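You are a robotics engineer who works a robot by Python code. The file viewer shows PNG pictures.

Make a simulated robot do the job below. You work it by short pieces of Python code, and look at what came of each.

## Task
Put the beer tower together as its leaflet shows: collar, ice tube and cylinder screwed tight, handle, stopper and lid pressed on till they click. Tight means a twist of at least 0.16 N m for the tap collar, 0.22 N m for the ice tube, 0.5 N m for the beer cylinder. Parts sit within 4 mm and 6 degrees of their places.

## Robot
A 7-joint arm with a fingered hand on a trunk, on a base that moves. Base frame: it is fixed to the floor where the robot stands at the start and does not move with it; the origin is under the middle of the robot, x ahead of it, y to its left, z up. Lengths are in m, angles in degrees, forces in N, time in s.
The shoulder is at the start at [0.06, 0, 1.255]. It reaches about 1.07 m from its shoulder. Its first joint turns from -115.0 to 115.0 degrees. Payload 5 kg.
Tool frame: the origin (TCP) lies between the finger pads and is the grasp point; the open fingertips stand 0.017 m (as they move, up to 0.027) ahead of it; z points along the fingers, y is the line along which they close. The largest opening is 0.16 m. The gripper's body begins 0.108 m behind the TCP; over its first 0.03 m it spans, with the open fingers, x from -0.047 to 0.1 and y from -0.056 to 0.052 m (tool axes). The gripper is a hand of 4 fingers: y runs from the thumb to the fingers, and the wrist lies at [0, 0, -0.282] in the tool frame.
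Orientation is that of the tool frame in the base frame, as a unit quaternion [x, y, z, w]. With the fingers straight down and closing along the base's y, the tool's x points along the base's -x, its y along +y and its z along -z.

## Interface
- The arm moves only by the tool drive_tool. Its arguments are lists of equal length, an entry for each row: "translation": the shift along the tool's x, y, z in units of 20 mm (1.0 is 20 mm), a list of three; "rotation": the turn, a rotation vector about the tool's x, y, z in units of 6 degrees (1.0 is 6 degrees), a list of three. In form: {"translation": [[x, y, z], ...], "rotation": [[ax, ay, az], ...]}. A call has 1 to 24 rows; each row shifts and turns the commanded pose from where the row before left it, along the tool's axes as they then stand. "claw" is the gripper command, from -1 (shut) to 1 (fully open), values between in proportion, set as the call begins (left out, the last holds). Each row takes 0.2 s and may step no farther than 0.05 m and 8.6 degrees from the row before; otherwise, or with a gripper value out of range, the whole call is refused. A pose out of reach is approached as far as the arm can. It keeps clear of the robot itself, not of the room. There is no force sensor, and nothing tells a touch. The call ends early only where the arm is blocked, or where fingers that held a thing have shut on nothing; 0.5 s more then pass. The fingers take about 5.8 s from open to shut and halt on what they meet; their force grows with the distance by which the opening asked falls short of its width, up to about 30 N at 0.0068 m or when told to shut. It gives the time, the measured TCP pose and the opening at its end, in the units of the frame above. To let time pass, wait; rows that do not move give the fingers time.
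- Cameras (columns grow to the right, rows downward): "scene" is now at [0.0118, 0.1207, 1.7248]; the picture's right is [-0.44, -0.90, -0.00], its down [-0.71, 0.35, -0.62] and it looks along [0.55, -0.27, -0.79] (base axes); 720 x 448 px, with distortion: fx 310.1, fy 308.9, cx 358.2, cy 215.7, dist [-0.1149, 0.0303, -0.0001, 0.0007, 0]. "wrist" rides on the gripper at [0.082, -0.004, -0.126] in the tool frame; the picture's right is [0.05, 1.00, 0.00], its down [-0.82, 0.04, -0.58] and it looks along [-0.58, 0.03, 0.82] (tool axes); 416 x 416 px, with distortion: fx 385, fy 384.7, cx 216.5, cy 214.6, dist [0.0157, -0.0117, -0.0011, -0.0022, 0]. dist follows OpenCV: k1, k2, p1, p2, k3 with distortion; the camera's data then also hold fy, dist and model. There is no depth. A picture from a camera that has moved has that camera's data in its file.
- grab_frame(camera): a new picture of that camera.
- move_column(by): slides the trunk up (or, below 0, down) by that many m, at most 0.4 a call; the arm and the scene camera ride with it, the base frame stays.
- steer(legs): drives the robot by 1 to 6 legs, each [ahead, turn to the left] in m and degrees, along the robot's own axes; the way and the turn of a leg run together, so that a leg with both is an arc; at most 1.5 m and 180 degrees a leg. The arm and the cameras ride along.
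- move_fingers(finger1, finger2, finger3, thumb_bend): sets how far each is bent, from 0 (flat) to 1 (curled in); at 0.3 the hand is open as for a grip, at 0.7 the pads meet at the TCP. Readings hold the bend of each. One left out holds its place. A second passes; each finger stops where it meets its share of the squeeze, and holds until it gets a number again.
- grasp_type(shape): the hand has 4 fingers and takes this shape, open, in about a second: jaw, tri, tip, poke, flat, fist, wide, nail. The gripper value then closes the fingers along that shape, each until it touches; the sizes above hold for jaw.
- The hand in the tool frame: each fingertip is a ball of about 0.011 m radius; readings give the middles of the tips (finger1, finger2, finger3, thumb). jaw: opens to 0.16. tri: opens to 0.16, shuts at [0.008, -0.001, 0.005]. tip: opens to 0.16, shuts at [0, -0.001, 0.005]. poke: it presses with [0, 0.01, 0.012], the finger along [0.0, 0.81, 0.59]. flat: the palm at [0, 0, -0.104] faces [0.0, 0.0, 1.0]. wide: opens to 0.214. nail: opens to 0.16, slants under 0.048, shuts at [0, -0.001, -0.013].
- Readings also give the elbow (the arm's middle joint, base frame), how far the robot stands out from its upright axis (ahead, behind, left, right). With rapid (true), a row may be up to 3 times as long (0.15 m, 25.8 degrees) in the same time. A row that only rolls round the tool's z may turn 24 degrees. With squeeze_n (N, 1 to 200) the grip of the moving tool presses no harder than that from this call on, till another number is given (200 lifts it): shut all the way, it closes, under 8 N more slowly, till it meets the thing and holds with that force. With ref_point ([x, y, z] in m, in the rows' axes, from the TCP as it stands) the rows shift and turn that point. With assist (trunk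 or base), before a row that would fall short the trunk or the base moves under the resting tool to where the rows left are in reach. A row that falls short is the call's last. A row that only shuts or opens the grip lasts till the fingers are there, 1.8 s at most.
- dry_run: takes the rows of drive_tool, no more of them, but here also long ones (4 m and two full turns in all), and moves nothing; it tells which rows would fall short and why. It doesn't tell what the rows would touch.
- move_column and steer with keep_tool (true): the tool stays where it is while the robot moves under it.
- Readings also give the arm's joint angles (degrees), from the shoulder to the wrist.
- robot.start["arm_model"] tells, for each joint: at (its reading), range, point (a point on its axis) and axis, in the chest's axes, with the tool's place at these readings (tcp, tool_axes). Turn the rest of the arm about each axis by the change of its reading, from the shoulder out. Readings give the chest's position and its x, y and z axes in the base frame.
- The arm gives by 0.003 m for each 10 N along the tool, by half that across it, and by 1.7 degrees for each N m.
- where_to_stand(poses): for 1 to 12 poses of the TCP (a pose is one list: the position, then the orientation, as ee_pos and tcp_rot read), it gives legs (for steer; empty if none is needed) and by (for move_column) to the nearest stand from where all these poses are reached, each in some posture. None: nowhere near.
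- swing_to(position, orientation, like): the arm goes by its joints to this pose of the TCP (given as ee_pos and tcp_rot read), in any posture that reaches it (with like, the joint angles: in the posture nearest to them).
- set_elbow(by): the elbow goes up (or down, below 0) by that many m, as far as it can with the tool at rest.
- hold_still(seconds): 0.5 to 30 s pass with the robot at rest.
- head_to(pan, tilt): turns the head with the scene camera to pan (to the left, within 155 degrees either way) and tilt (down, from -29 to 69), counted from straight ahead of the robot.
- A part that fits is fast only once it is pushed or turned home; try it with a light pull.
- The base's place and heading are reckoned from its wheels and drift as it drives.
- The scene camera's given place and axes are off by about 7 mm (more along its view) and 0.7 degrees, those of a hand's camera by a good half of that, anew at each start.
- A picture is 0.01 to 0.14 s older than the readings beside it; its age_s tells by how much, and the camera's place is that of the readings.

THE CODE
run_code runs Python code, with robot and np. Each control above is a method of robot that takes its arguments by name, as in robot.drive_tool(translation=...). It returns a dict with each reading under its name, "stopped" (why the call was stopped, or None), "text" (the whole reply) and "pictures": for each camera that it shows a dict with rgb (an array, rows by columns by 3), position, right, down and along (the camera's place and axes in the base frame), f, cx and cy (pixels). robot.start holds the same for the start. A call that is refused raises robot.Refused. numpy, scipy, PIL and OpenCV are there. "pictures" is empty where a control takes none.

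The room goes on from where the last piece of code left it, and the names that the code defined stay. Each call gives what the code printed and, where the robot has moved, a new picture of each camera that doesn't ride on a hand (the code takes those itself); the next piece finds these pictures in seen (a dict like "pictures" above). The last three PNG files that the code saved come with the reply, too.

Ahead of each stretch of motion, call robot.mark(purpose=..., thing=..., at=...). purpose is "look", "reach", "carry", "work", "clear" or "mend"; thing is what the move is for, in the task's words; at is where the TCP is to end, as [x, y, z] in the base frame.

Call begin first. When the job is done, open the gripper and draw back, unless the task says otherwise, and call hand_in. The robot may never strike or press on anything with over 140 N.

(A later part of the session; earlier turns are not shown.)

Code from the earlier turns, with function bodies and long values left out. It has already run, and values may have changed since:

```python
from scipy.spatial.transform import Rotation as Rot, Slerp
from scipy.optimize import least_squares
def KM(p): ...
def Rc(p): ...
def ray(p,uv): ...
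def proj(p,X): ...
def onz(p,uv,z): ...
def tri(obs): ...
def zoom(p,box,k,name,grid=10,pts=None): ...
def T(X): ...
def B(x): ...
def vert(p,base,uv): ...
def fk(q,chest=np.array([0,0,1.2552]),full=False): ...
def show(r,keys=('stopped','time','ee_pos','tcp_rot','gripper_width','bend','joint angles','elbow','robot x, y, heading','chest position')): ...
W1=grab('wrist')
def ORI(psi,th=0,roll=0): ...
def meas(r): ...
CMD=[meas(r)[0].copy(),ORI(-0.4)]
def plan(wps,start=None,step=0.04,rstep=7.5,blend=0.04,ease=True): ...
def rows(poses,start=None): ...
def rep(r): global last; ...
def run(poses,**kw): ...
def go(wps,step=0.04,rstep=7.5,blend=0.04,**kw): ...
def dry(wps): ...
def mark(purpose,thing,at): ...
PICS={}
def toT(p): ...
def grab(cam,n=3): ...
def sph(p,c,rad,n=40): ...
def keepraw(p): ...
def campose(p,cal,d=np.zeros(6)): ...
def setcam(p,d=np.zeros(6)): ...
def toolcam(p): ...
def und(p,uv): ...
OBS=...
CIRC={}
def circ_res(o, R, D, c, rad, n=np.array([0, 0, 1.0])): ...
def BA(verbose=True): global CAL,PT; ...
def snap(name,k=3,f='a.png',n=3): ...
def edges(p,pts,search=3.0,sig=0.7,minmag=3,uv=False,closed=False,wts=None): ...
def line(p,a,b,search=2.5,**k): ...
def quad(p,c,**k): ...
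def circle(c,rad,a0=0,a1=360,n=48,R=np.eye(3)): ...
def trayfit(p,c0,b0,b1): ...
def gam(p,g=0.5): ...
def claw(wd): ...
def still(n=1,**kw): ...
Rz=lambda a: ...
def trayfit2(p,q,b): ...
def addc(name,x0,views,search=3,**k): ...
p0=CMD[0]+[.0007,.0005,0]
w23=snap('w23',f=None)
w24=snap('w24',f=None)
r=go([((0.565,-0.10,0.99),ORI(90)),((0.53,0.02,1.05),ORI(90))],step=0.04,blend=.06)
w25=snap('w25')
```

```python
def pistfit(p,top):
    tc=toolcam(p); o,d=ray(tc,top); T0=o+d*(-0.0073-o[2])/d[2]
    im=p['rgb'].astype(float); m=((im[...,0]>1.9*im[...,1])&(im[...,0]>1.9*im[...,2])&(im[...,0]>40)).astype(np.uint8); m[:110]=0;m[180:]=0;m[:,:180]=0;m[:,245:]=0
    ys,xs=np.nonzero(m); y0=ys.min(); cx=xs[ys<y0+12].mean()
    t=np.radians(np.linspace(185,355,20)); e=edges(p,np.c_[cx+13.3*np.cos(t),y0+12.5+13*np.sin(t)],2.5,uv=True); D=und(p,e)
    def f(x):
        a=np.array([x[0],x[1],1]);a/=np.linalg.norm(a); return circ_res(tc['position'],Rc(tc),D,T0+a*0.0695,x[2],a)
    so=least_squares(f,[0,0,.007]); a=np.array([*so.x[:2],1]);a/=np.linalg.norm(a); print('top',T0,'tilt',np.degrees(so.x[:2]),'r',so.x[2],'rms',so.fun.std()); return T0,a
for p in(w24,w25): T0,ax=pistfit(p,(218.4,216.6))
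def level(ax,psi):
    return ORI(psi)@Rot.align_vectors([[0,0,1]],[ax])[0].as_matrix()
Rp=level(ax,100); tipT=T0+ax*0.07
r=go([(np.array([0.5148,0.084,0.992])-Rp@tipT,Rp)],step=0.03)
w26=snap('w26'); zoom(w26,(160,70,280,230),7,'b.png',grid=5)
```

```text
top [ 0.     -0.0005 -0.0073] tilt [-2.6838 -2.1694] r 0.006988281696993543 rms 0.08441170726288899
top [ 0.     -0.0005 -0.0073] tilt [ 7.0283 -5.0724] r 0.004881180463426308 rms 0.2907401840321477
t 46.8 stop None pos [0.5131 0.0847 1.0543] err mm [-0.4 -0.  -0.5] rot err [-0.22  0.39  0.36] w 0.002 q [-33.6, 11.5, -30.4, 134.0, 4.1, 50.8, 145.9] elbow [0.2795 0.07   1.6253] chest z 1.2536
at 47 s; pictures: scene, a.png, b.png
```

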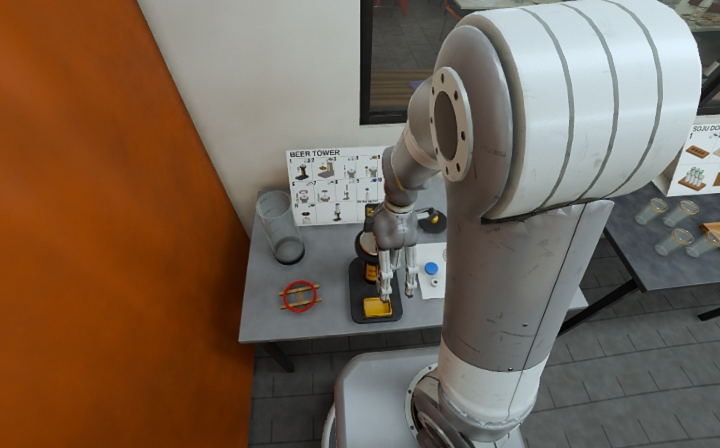

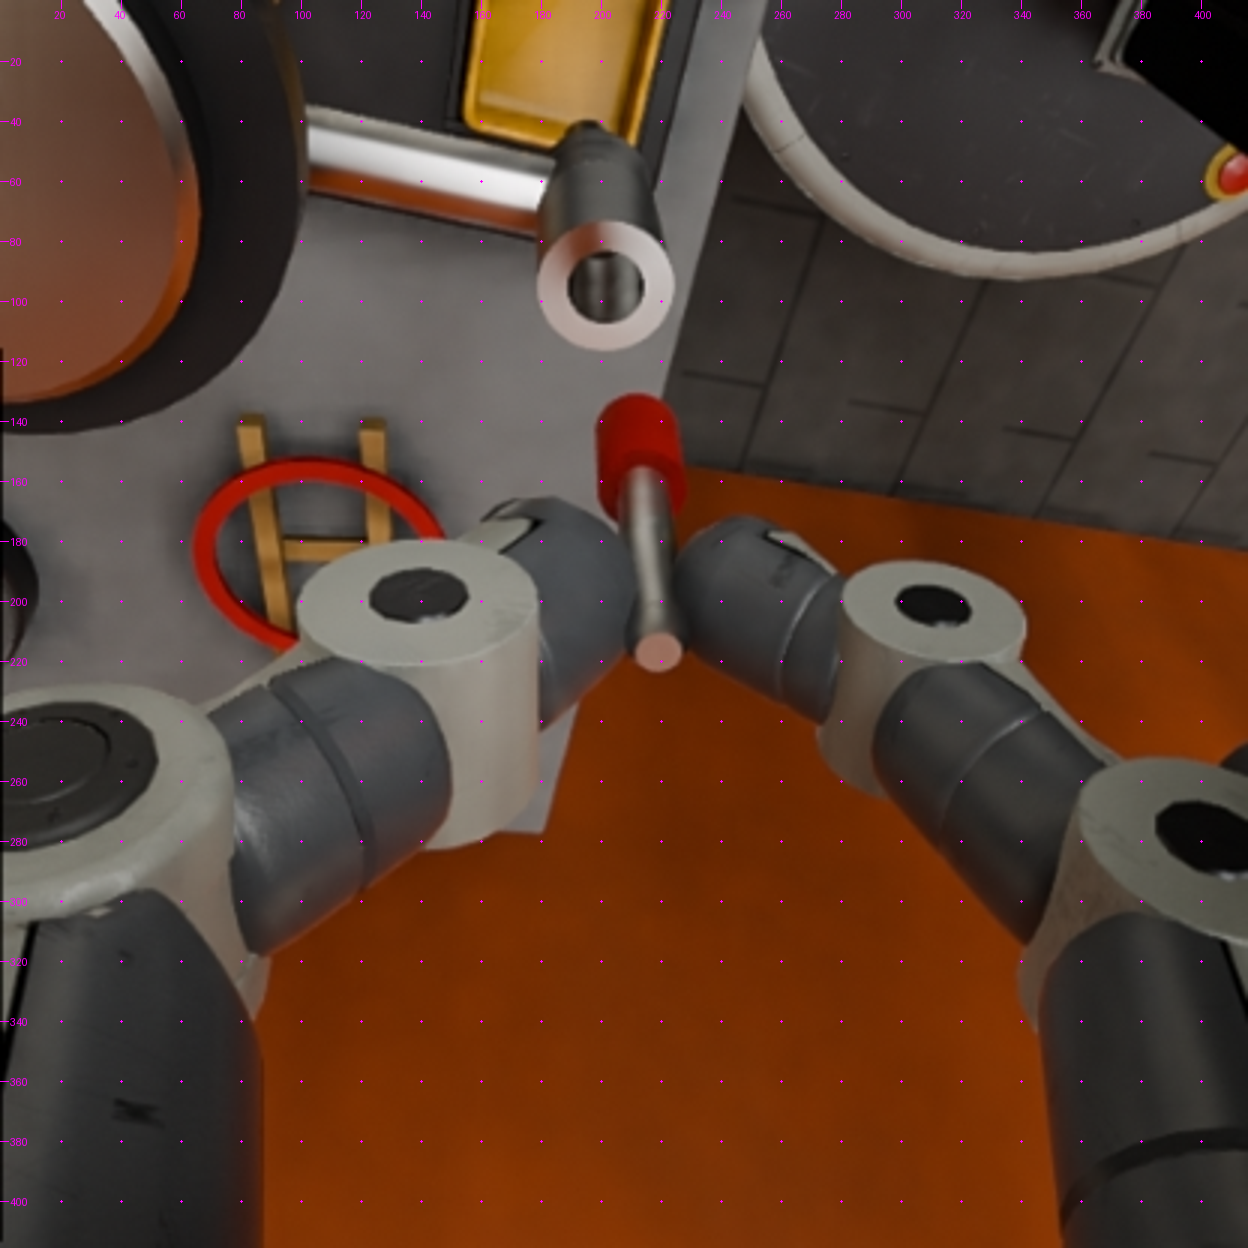

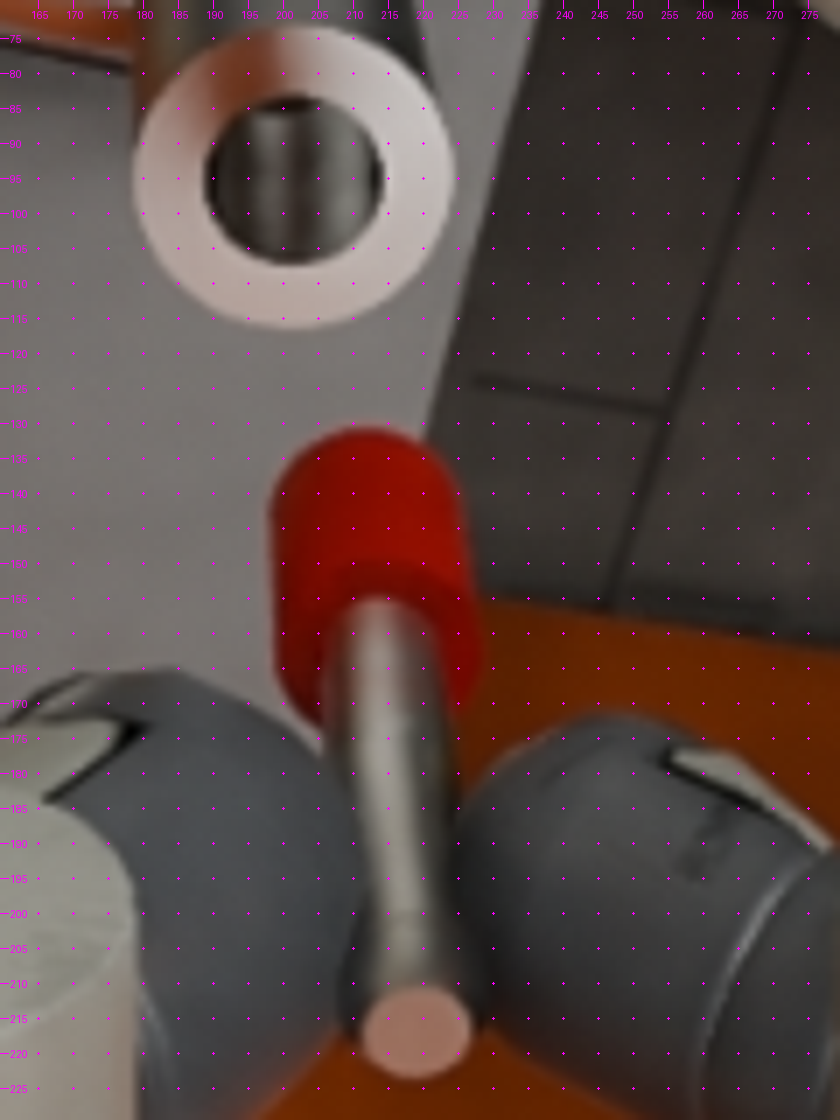

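```python
def pistfit(p,top,y0=130.7,cx=212):
    tc=toolcam(p); o,d=ray(tc,top); T0=o+d*(-0.0073-o[2])/d[2]
    t=np.radians(np.linspace(185,355,20)); e=edges(p,np.c_[cx+13.3*np.cos(t),y0+13+13*np.sin(t)],2.5,uv=True); D=und(p,e)
    def f(x):
        a=np.array([0,x[1],1]);a/=np.linalg.norm(a); return circ_res(tc['position'],Rc(tc),D,T0+a*x[0],x[2],a)
    so=least_squares(f,[0.07,0,.007]); a=np.array([0,so.x[1],1]);a/=np.linalg.norm(a); print('top',T0,'len',so.x[0],'tilt',np.degrees(so.x[1]),'r',so.x[2],'rms',so.fun.std()); return T0,a,so.x[0]
T0,ax,Lp=pistfit(w26,(218.6,217))
print(vert(w26,PT['spout'],(201.3,95)),onz(w26,(201.3,95),.953))
c=onz(w26,(201.3,95),.953)
addc('tapI',[*c,.0075],{'w26':[(0,355)]}); addc('tapO',[*c,.0135],{'w26':[(0,355)]})
OBS['tabNL'].update(w25=(249.5,340.5),w26=(180.3,277))
OBS['label']['w25']=(139,83); OBS['label2']['w25']=(118.3,118.7); OBS['recNR']['w25']=(264,64.5); OBS['recFR']['w25']=(200.5,60.7)
zoom(w26,(0,0,300,300),4,'a.png',grid=10,pts=np.vstack([circle(PT['spout'],.006),circle(CIRC['tapO']['x0'],.0135)]))
zoom(w25,(0,50,300,300),4,'b.png',grid=10,pts=np.vstack([circle(PT['spout'],.006),circle(CIRC['tapO']['x0'],.0135)]))
```

```text
top [-0.0002 -0.0004 -0.0073] len 0.06339937498751583 tilt -2.758064374790791 r 0.006791590341307511 rms 0.0670452394132781
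[0.5151 0.0846 0.9581] [0.5143 0.0868 0.953 ]
tapI w26 [0.5141 0.0871 0.953  0.0075] 43 44 rms 0.09
tapO w26 [0.5141 0.0872 0.953  0.0132] 44 44 rms 0.09
at 47 s; pictures: a.png, b.png
```

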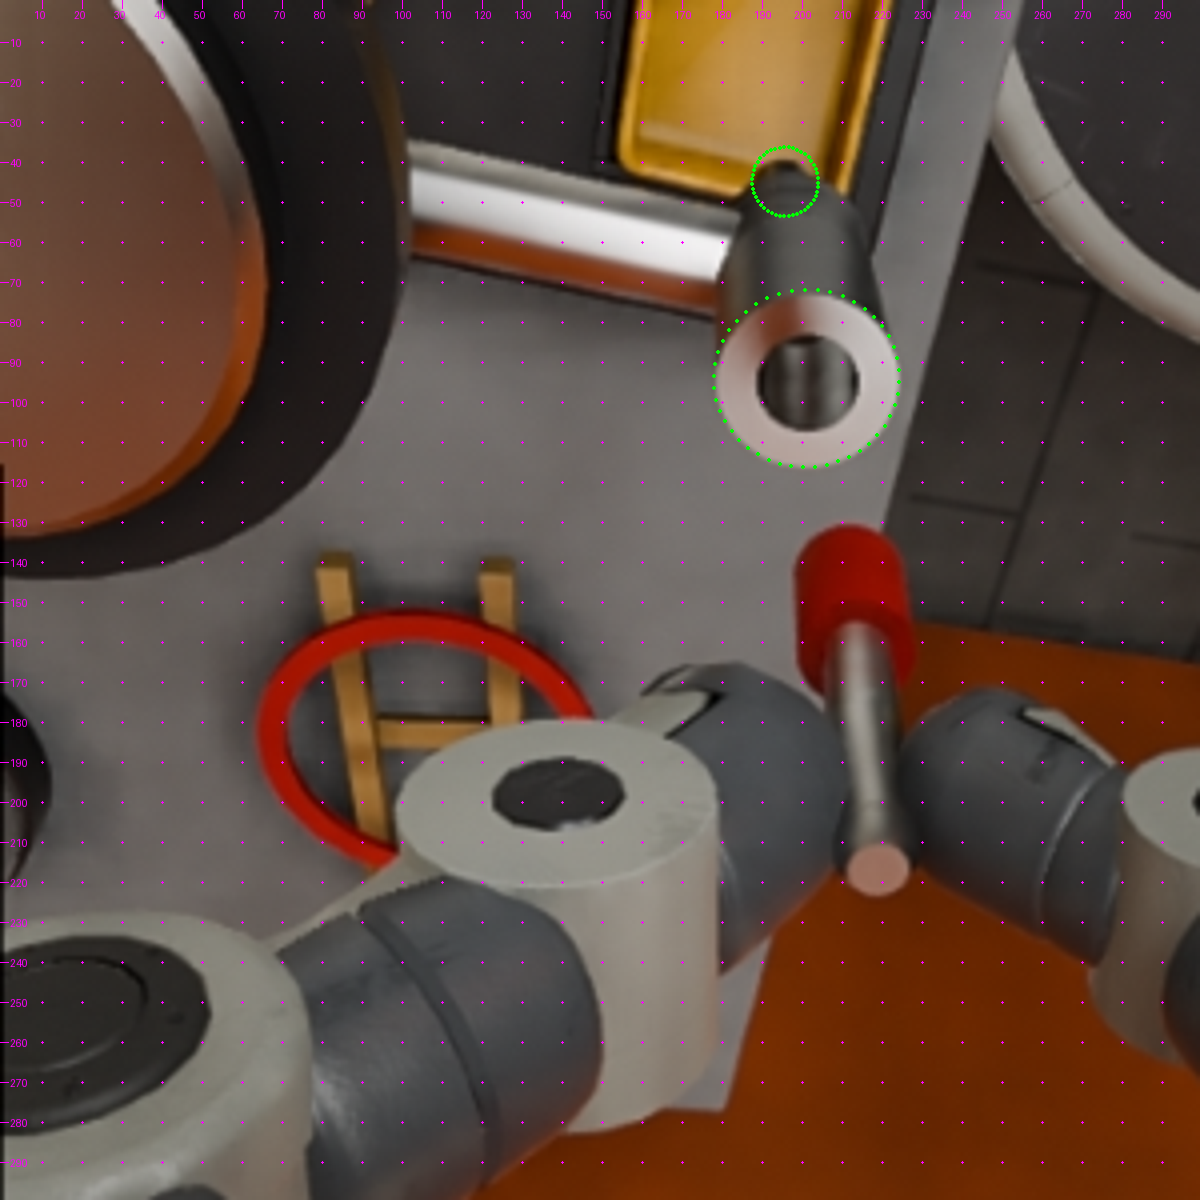

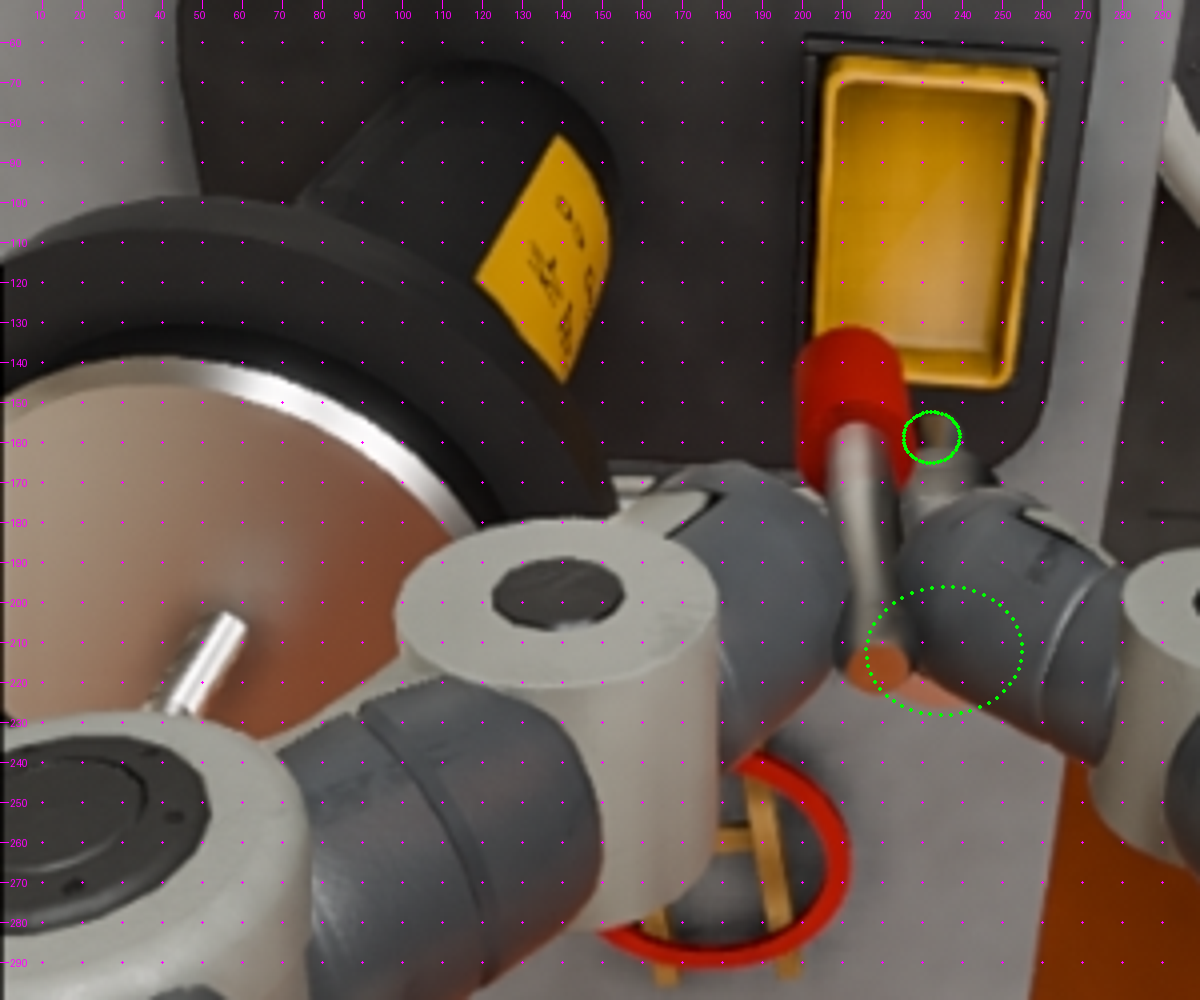

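```python
addc('tapO',[.5141,.0872,.952,.0132],{'w25':[(65,105)]})
BA(False)
tap=CIRC['tapO']['x0'][:3].copy()
Rp=level(ax,100); tipT=T0+ax*0.066
r=go([(tap+[0,0,.02]-Rp@tipT,Rp)],step=0.012,rstep=3.5)
w27=snap('w27',f=None); zoom(w27,(170,80,260,230),8,'a.png',grid=5)
```

```text
tapO w25 [0.514  0.0873 0.952  0.0122] 5 5 rms 0.05
CAL mm [-1.6379 -1.243   3.3677] +- [0.6868 0.4181 0.8308] deg [ 0.3847  0.1602 -0.1191] +- [0.0911 0.1028 0.0986] rad [0.0104 0.0121]
big res {}
phold [ 0.5837 -0.1239  0.7495  0.0075] [0.6 1.2 2.5 0.1]
stop [ 0.6374 -0.1228  0.7516  0.0238] [1.2 1.6 3.5 0.4]
tapI [0.5422 0.0068 1.1356 0.0011] [ 2341.8  6673.5 15181.9   530.7]
tapO [0.5134 0.0889 0.9491 0.0135] [0.8 2.  3.3 0.3]
t 48.6 stop None pos [0.5133 0.088  1.0292] err mm [ 0.6 -0.6  1.4] rot err [0.17 0.16 0.11] w 0.002 q [-39.5, 13.7, -30.6, 136.8, 1.9, 40.6, 158.1] elbow [0.2854 0.0892 1.6212] chest z 1.2536
at 49 s; pictures: scene, a.png
```

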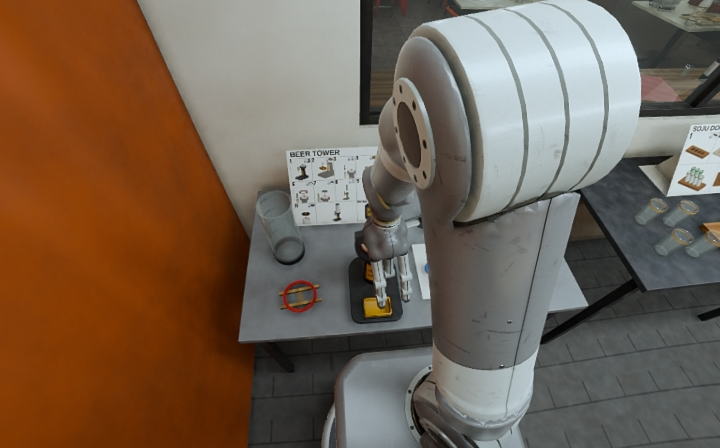

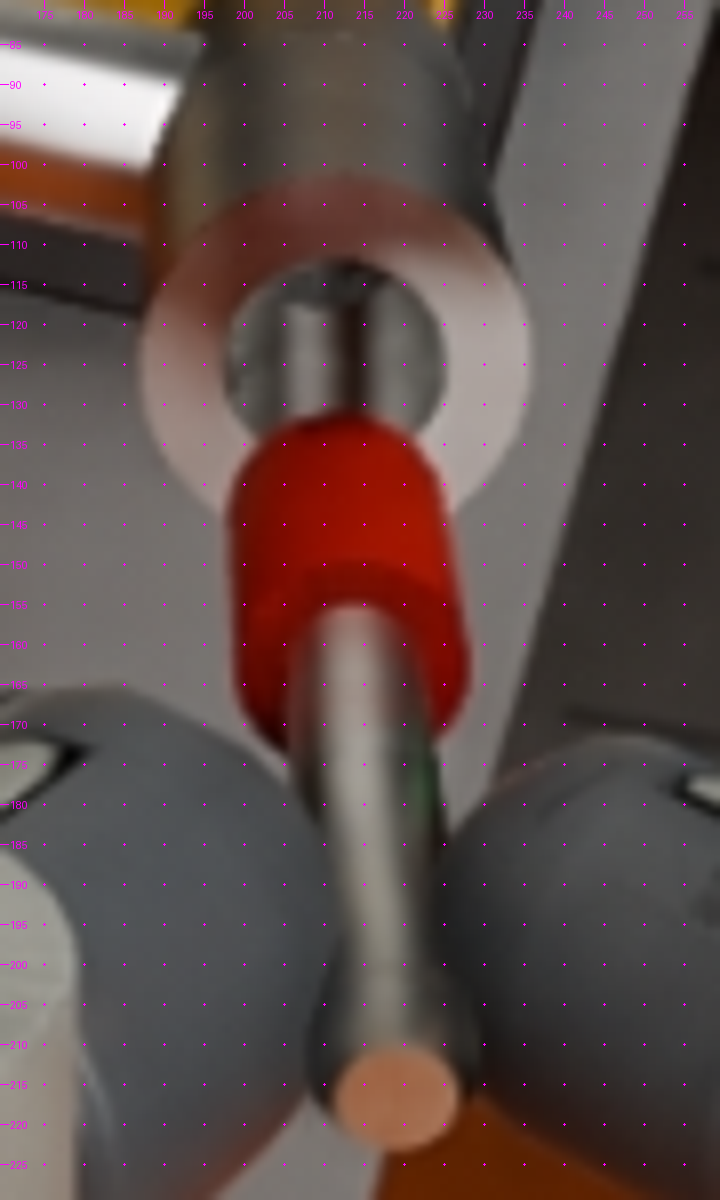

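```python
c=onz(w27,(211.4,124.6),.950); CIRC['tapI']['x0']=np.r_[c,.0076]
addc('tapI',[*c,.0076],{'w27':[(160,400)]}); addc('tapO',[*c,.0134],{'w27':[(145,415)]})
BA(False)
def intool(p,X): pp,R=p['tool']; return R.T@(np.array(X[:3])-pp)
def fitc(p,name,z=None,rad=None):
    D=und(p,CIRC[name]['obs'][[k for k in PICS if PICS[k] is p][0]]); x=CIRC[name]['x0']
    return least_squares(lambda y:np.r_[circ_res(p['position'],Rc(p),D,y[:3],y[3]),(y[2]-z)*1e5 if z else (y[3]-rad)*1e6],x,x_scale=1e-3).x
for z in(.947,.950,.953,.956):
    x=fitc(w27,'tapO',z); m=intool(w27,x); print(z,x,fitc(w27,'tapI',z)[3],'off axis',(m-(T0+ax*(m[2]-T0[2])/ax[2]))*1e3,m[2],fitc(w26,'tapO',z))
print(PT['spout'],PT['recNR'],PT['recFR'],w27['tool'][0]-CMD[0])
```

```text
tapI w27 [0.5127 0.0885 0.95   0.0077] 30 30 rms 0.23
tapO w27 [0.5126 0.0885 0.95   0.0133] 32 33 rms 0.16
CAL mm [-1.6419 -1.246   3.3377] +- [0.686  0.4174 0.8267] deg [ 0.3836  0.1598 -0.1289] +- [0.091  0.1026 0.0983] rad [0.0104 0.0121]
big res {}
phold [ 0.5837 -0.1239  0.7495  0.0075] [0.6 1.2 2.5 0.1]
stop [ 0.6374 -0.1228  0.7516  0.0238] [1.2 1.6 3.5 0.4]
tapI [0.5134 0.0881 0.9509 0.0076] [1.1 2.8 6.3 0.3]
tapO [0.5131 0.0888 0.9493 0.0134] [0.7 1.5 2.7 0.2]
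0.947 [0.5128 0.0897 0.947  0.0135] 0.007786285288178156 off axis [-0.6442  0.7643  0.    ] 0.08104997602777836 [0.5128 0.0898 0.947  0.0136]
0.95 [0.5132 0.0885 0.95   0.0133] 0.007671188820299845 off axis [0.5666 0.5917 0.    ] 0.07804176542624408 [0.5132 0.0885 0.95   0.0134]
0.953 [0.5136 0.0873 0.953  0.0131] 0.007556092352431095 off axis [1.7774 0.4191 0.    ] 0.07503355482471115 [0.5137 0.0872 0.953  0.0132]
0.956 [0.5139 0.0862 0.956  0.0129] 0.007440995884575562 off axis [2.9882 0.2465 0.    ] 0.07202534422317788 [0.5142 0.0859 0.956  0.013 ]
[0.5145 0.0835 0.8761] [0.4798 0.0377 0.7441] [0.5475 0.0378 0.7436] [0.0005 0.0002 0.0003]
at 49 s; pictures: none, as the robot has not moved
```

```python
tc=toolcam(w27)
def rayT(X): d=np.array(X)-tc['position']; return d/d[2]
def shift(p,m,target):  # tool-frame shift that brings point m to target
    return CMD[0]+CMD[1]@(np.array(m)-np.array(target))
tipT=T0+ax*0.064
m=intool(w27,fitc(w27,'tapO',.953))
r=go([(shift(w27,m,tipT+rayT(tipT)*0.006),CMD[1])],step=0.006)
w28=snap('w28',f=None); zoom(w28,(170,100,260,230),8,'a.png',grid=5)
```

```text
t 49.6 stop None pos [0.5126 0.0849 1.0162] err mm [-0.8  0.8  0.8] rot err [0.12 0.32 0.2 ] w 0.002 q [-37.9, 15.6, -29.8, 137.2, 4.6, 38.2, 156.0] elbow [0.2973 0.0954 1.6176] chest z 1.2536
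at 50 s; pictures: scene, a.png
```

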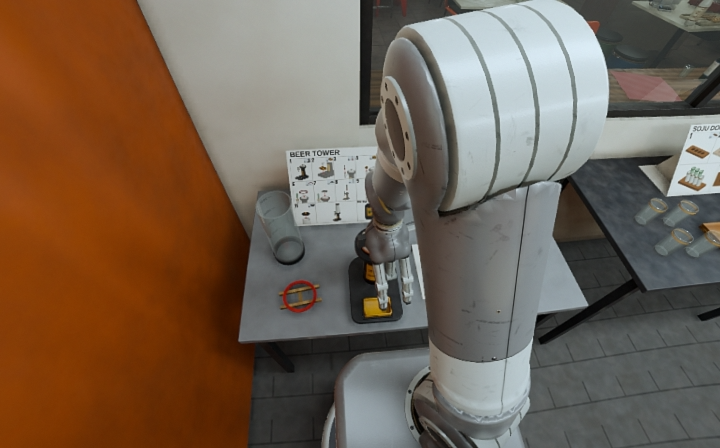

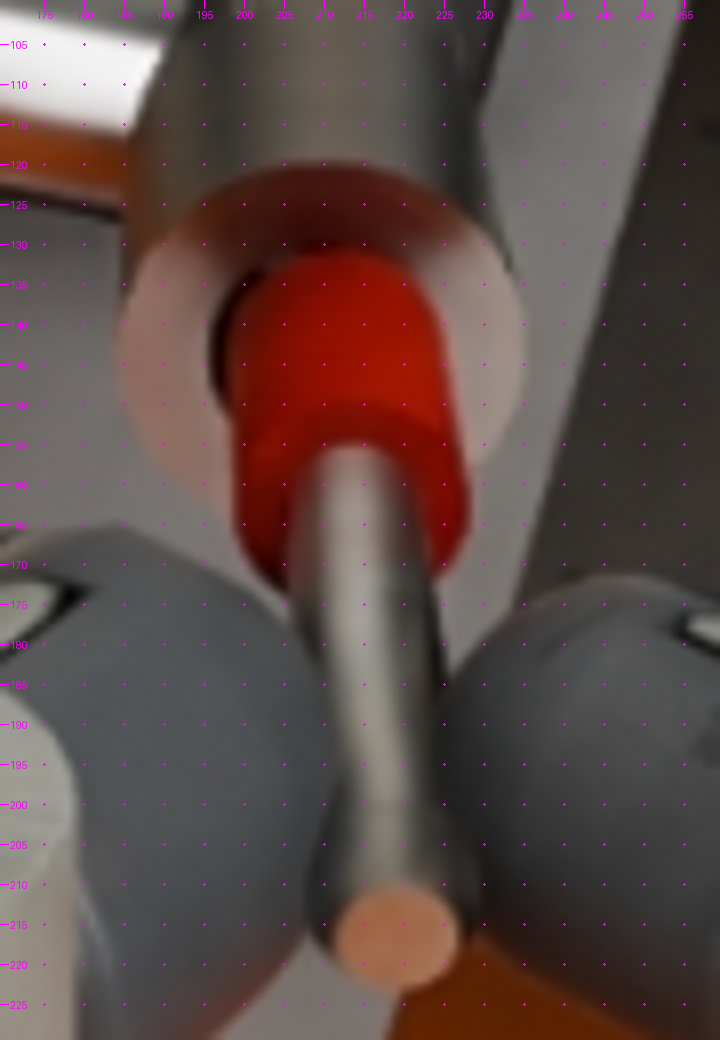

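```python
def tmove(d,**kw): return go([(CMD[0]+CMD[1]@np.array(d),CMD[1])],**kw)
c=onz(w28,(209.7,143.5),.952); addc('tapO',[*c,.0131],{'w28':[(135,400)]})
r=tmove(np.array([0,-.0009,0])+rayT(tipT)*.005,step=.002)
w29=snap('w29',f=None); zoom(w29,(170,100,260,230),8,'a.png',grid=5)
```

```text
tapO w28 [0.513  0.0882 0.952  0.0132] 31 33 rms 0.13
t 50.7 stop None pos [0.512  0.0866 1.0096] err mm [-1.6  0.1 -0.8] rot err [0.22 0.26 0.2 ] w 0.002 q [-37.8, 16.5, -29.3, 137.2, 5.7, 37.4, 155.9] elbow [0.3009 0.0976 1.6164] chest z 1.2536
at 51 s; pictures: scene, a.png
```

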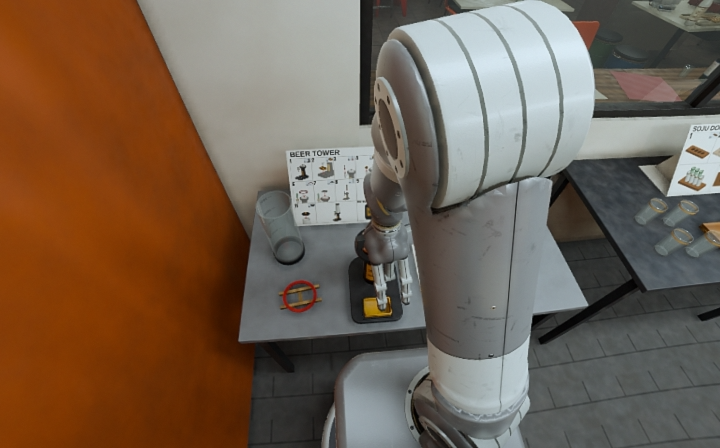

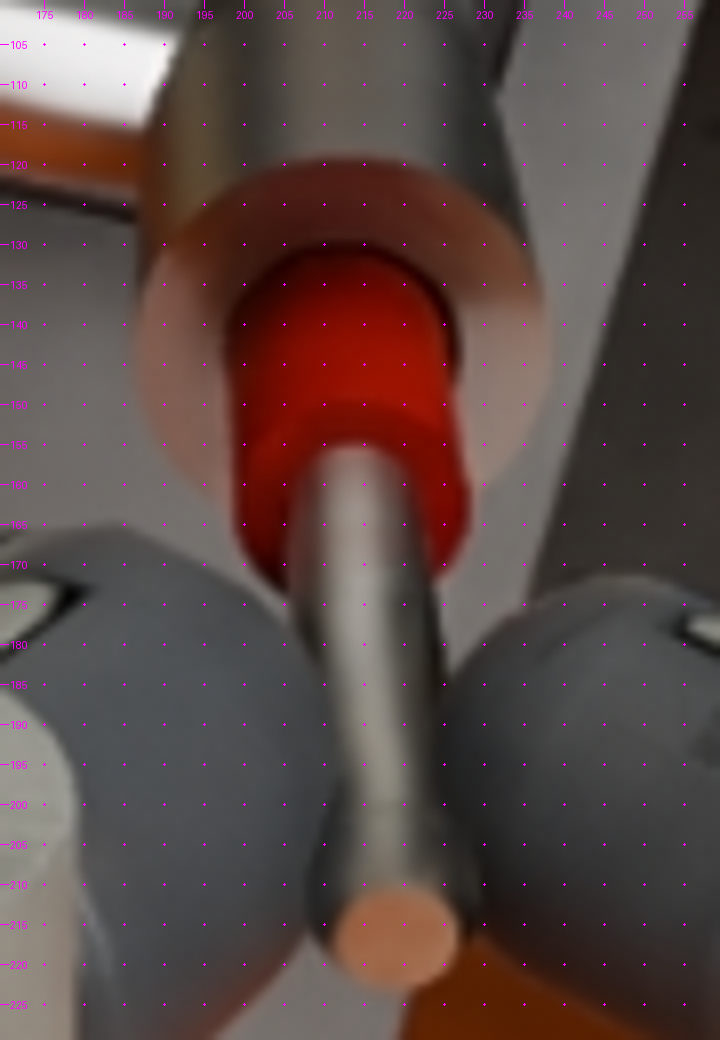

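```python
c=onz(w29,(212.3,143.3),.952); addc('tapO',[*c,.0131],{'w29':[(135,400)]})
p1=CMD[0]+CMD[1]@(np.array([0,.0002,0])+rayT(tipT)*.003); 
r=run([((CMD[0]+p1)/2,CMD[1]),(p1,CMD[1]),(p1-[0,0,.003],CMD[1]),(p1-[0,0,.006],CMD[1])])
w30=snap('w30',f=None); zoom(w30,(170,100,260,230),8,'a.png',grid=5)
```

```text
tapO w29 [0.5129 0.0886 0.952  0.0133] 31 33 rms 0.17
t 51.8 stop None pos [0.513  0.0879 1.0019] err mm [0.  0.2 0.5] rot err [0.12 0.32 0.2 ] w 0.002 q [-37.1, 18.0, -28.4, 137.3, 7.6, 35.8, 155.3] elbow [0.3122 0.1049 1.6118] chest z 1.2536
at 52 s; pictures: scene, a.png
```

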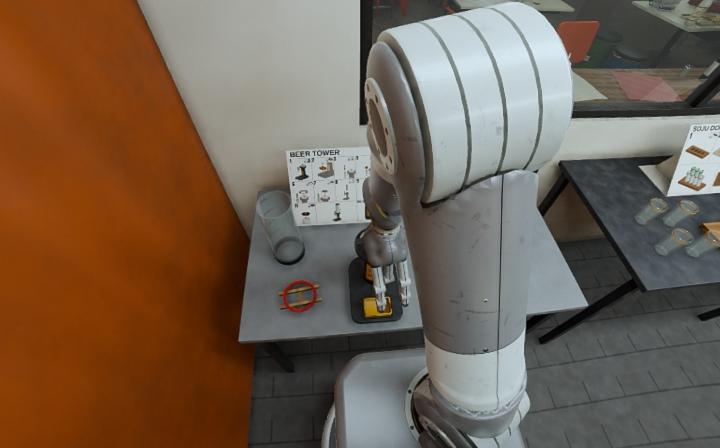

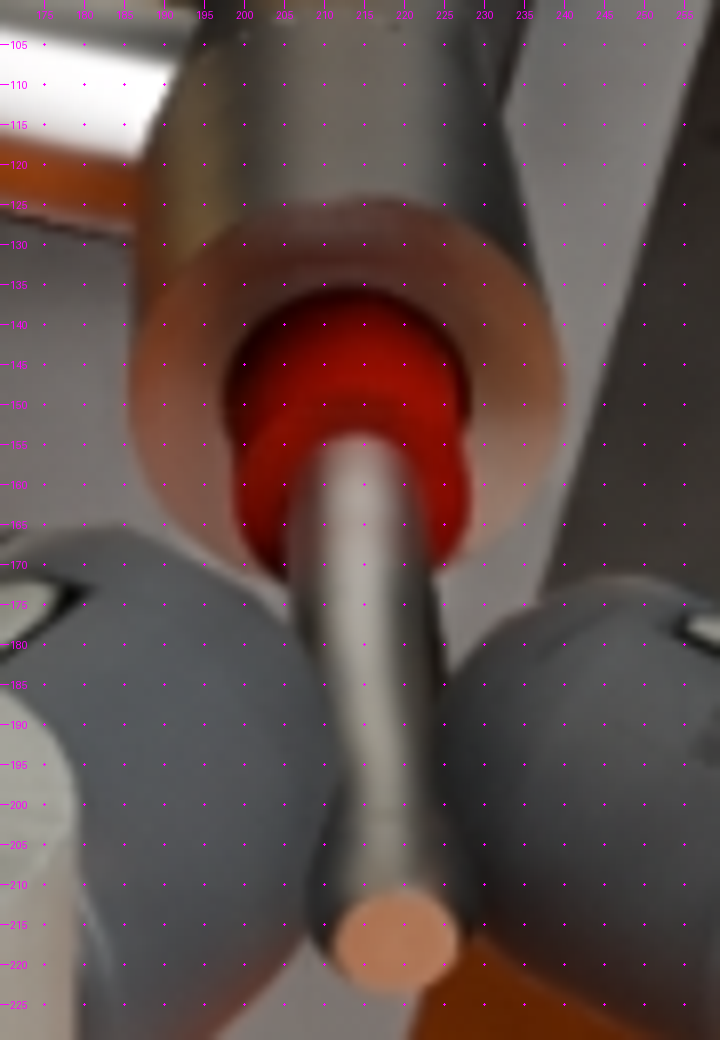

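```python
c=onz(w30,(212.7,149),.952); addc('tapO',[*c,.0131],{'w30':[(135,400)]}); BA(False)
x=fitc(w27,'tapO',.953); print(vert(w27,x[:3]+[-.0013,.0074,0],(211,117.7)))
x=fitc(w26,'tapO',.953); print(vert(w26,x[:3]+[-.0013,.0074,0],(200,85.7)))
```

```text
tapO w30 [0.5142 0.0871 0.952  0.0132] 30 33 rms 0.31
CAL mm [-1.6483 -1.2667  3.3772] +- [0.6851 0.4159 0.8223] deg [ 0.3803  0.162  -0.1294] +- [0.0908 0.1022 0.098 ] rad [0.0104 0.0121]
big res {}
phold [ 0.5837 -0.1238  0.7494  0.0075] [0.6 1.2 2.5 0.1]
stop [ 0.6374 -0.1227  0.7516  0.0238] [1.2 1.6 3.5 0.4]
tapI [0.5132 0.0886 0.9502 0.0076] [1.  2.7 6.2 0.3]
tapO [0.5129 0.0893 0.9486 0.0134] [0.6 1.3 2.6 0.2]
[0.5109 0.0945 0.9225]
[0.5113 0.0944 0.9224]
at 52 s; pictures: none, as the robot has not moved
```

```python
r=go([(CMD[0]+[0,-.0007,-.006],CMD[1]),(CMD[0]+[0,-.0007,-.024],CMD[1])],step=.005)
w31=snap('w31',f=None); zoom(w31,(170,110,260,240),8,'a.png',grid=5); print(r['fingertips'])
```

```text
t 53.2 stop None pos [0.5139 0.0882 0.9814] err mm [0.9 1.2 4. ] rot err [0.12 0.06 0.2 ] w 0.003 q [-35.0, 21.1, -26.3, 137.4, 11.9, 32.4, 153.0] elbow [0.3295 0.1112 1.6036] chest z 1.2549
[[0.0293, 0.094, 0.0029], [-0.0006, 0.0106, 0.0065], [-0.0303, 0.0953, 0.004], [0.0005, -0.0137, 0.0037]]
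at 53 s; pictures: scene, a.png
```

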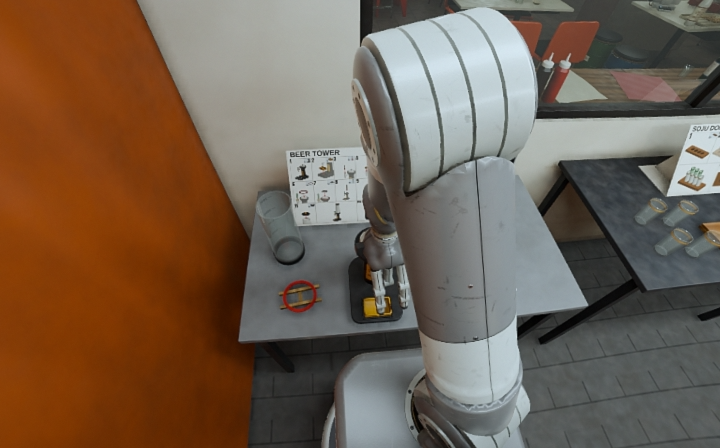

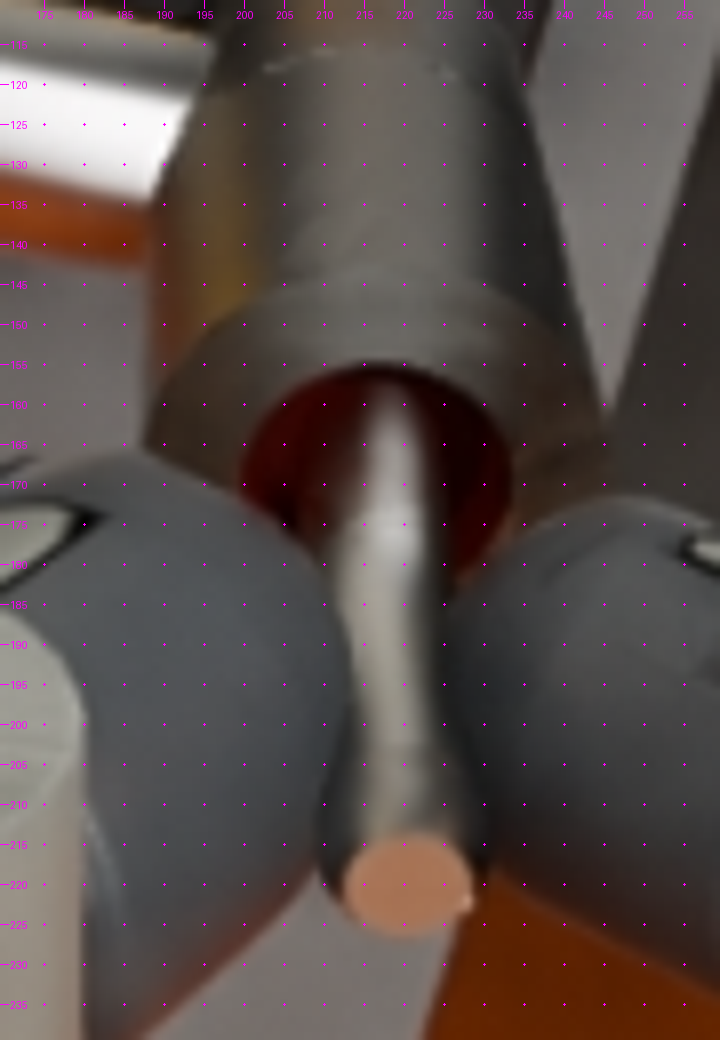

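```python
mark('clear','tap piston',CMD[0]+[0,0,.05])
p1=CMD[0]+[0,0,.0035]
r=run([(p1,CMD[1])]*3+plan([(p1+[0,0,.045],CMD[1])],start=(p1,CMD[1]),step=.02),claw=claw(0.05))
w32=snap('w32',2); zoom(w32,(170,90,260,220),8,'b.png',grid=5); print(r['fingertips'])
```

```text
t 54.9 stop None pos [0.5119 0.0879 1.0265] err mm [-1.1  0.8  0.6] rot err [0.17 0.16 0.2 ] w 0.0502 q [-39.7, 14.1, -31.1, 137.0, 2.7, 40.0, 157.3] elbow [0.2863 0.0937 1.6195] chest z 1.2545
[[0.0312, 0.1243, -0.0138], [-0.0003, 0.0345, 0.0062], [-0.0303, 0.1239, -0.0144], [0.0001, -0.038, 0.0038]]
at 55 s; pictures: scene, a.png, b.png
```

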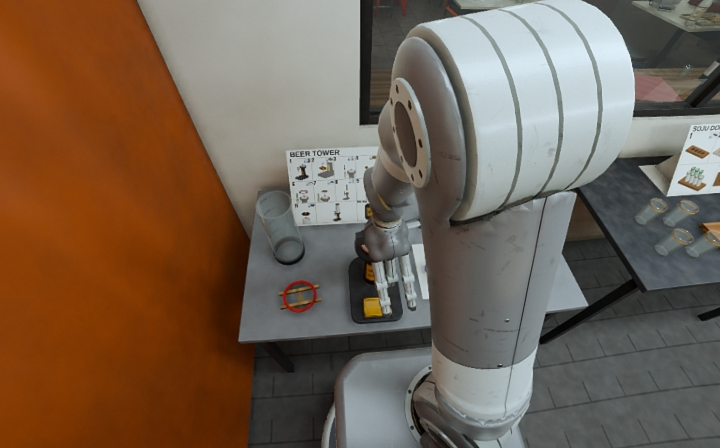

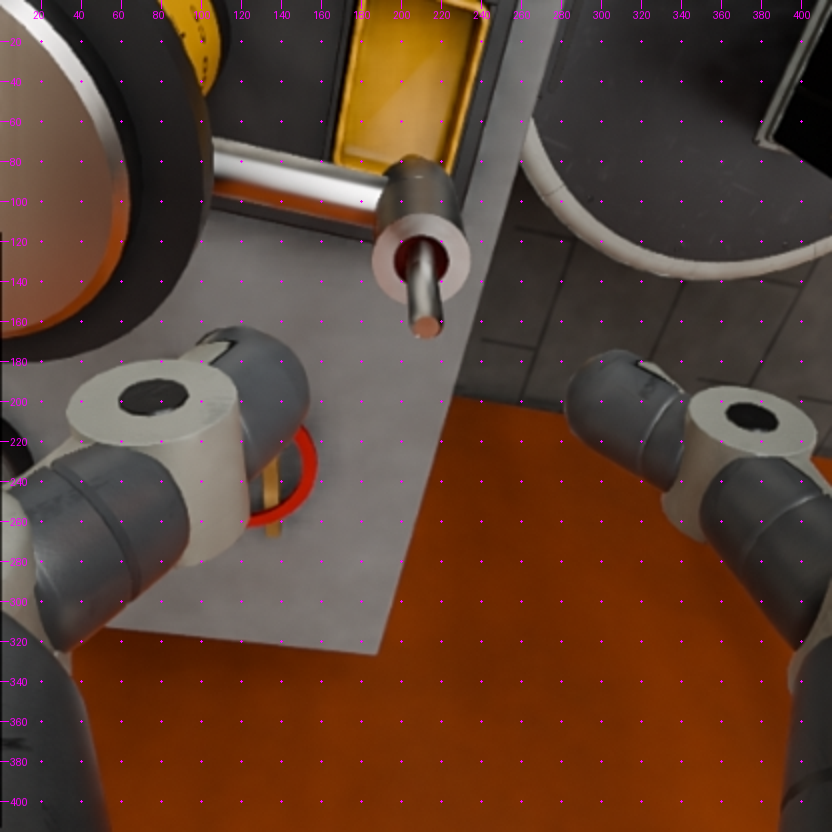

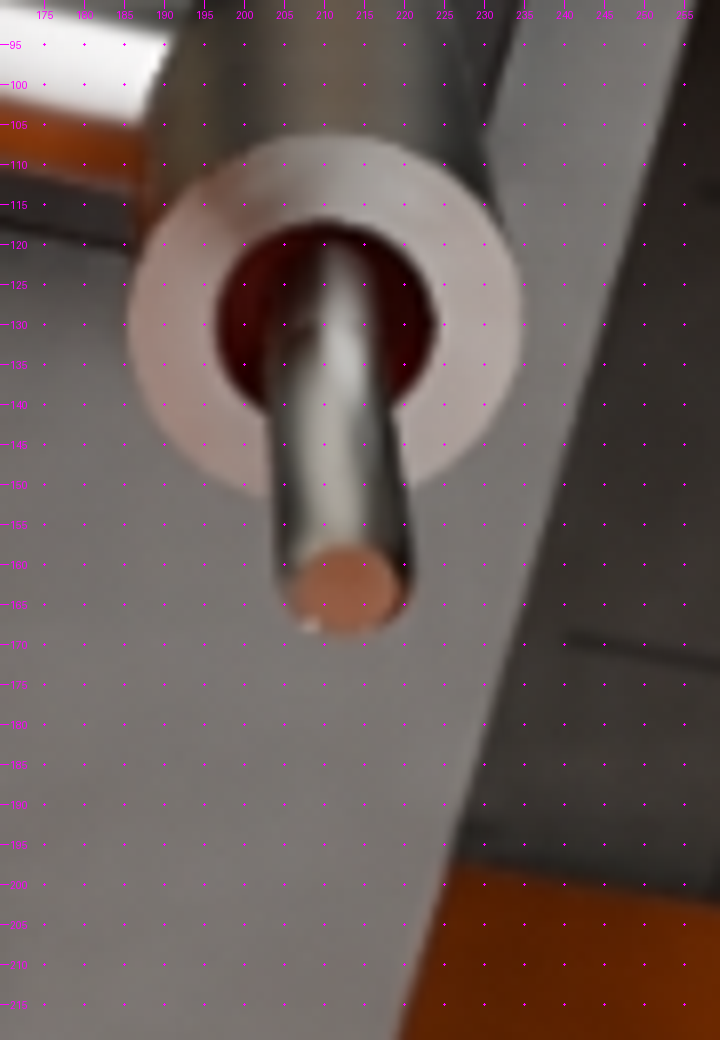

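```python
c=onz(w32,(210.2,129.5),.950); addc('tapO',[*c,.0133],{'w32':[(130,430)]}); addc('tapI',[*c,.0076],{'w32':[(145,415)]})
mark('reach','tap collar',(0.643,-0.328,0.742))
r=go([((0.545,-0.03,1.035),ORI(190)),((0.59,-0.15,1.02),ORI(285))],step=0.04,rstep=18,rapid=True,claw=claw(0.12))
w33=snap('w33')
```

```text
tapO w32 [0.5117 0.0882 0.95   0.0133] 36 37 rms 0.11
tapI w32 [0.5118 0.0882 0.95   0.0074] 33 33 rms 0.08
t 57.7 stop None pos [ 0.5926 -0.1506  1.0188] err mm [ 2.6 -0.6 -1.2] rot err [0.05 0.1  0.27] w 0.1181 q [22.5, 23.0, -0.2, 120.9, -10.8, 42.2, -49.4] elbow [ 0.3462 -0.0459  1.594 ] chest z 1.2545
at 58 s; pictures: scene, a.png
```

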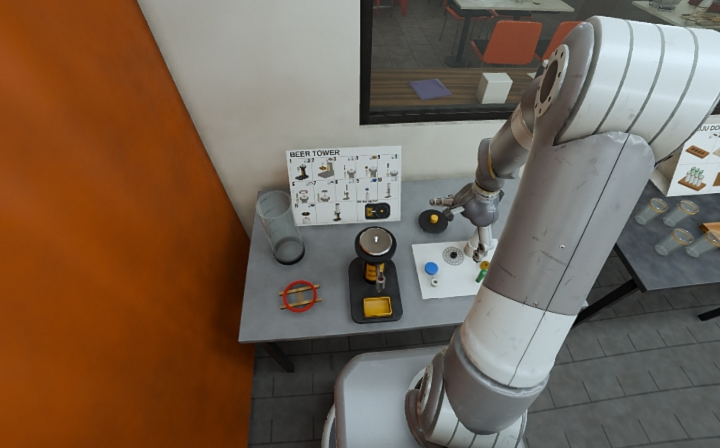

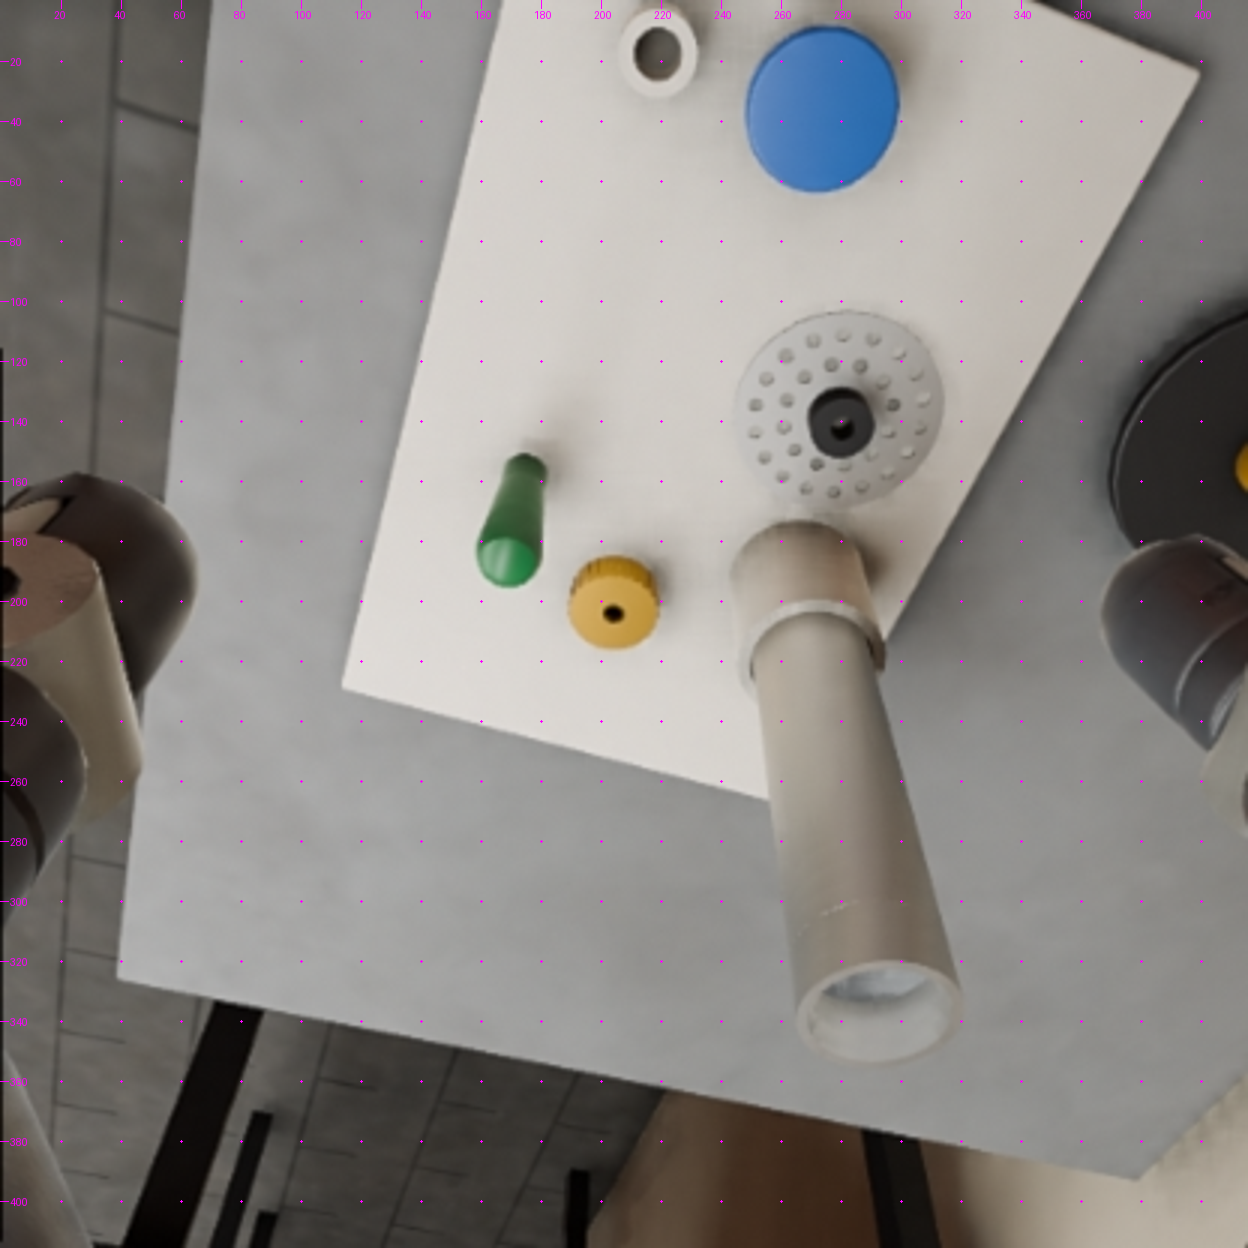

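```python
c=onz(w33,(218.7,17.3),.749); print(c); addc('phold',[*c,.0075],{'w33':[(0,355)]})
c=onz(w33,(273.3,36),.749); print(c); addc('stop',[*c,.024],{'w33':[(160,380)]})
OBS['matFL']['w33']=(398.9,23.7)
OBS['matNR']={'W1':(218.5,266.5),'w33':(113.3,228.5)}
OBS['colhole']={'W1':(258,310),'w33':(203.8,203.8)}
OBS['tabNR']={'W1':(88,226),'w33':(38.3,325.5)}
BA(False)
for k in('matFL','matNL','matNR','colhole','tabNR','tabNL','spout','recNR'): print(k,PT[k])
zoom(w33,(145,95,330,230),7,'a.png',grid=10); zoom(W1,(235,275,330,360),12,'b.png',grid=5)
```

```text
[ 0.5833 -0.1246  0.749 ]
phold w33 [ 0.5835 -0.1249  0.749   0.0072] 44 44 rms 0.06
[ 0.6369 -0.1232  0.749 ]
stop w33 [ 0.6373 -0.1236  0.749   0.0243] 27 27 rms 0.11
CAL mm [-1.4499 -1.1992  3.2184] +- [0.5445 0.4057 0.6679] deg [ 0.4003  0.1382 -0.1136] +- [0.0843 0.0929 0.0907] rad [0.0103 0.0122]
big res {}
phold [ 0.5835 -0.1243  0.7503  0.0074] [0.4 0.5 1.3 0.1]
stop [ 0.637  -0.1232  0.7521  0.0238] [0.5 0.6 1.5 0.2]
tapI [0.5128 0.0887 0.9495 0.0076] [0.9 2.5 5.9 0.2]
tapO [0.5127 0.0889 0.9491 0.0134] [0.5 1.2 2.4 0.2]
matFL [ 0.7515 -0.0767  0.7306]
matNL [ 0.5342 -0.0749  0.7286]
matNR [ 0.5309 -0.414   0.7261]
colhole [ 0.6316 -0.3253  0.7456]
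tabNR [ 0.4471 -0.6604  0.7187]
tabNL [0.442  0.5357 0.7193]
spout [0.5144 0.0834 0.8761]
recNR [0.4797 0.0376 0.7442]
at 58 s; pictures: a.png, b.png
```

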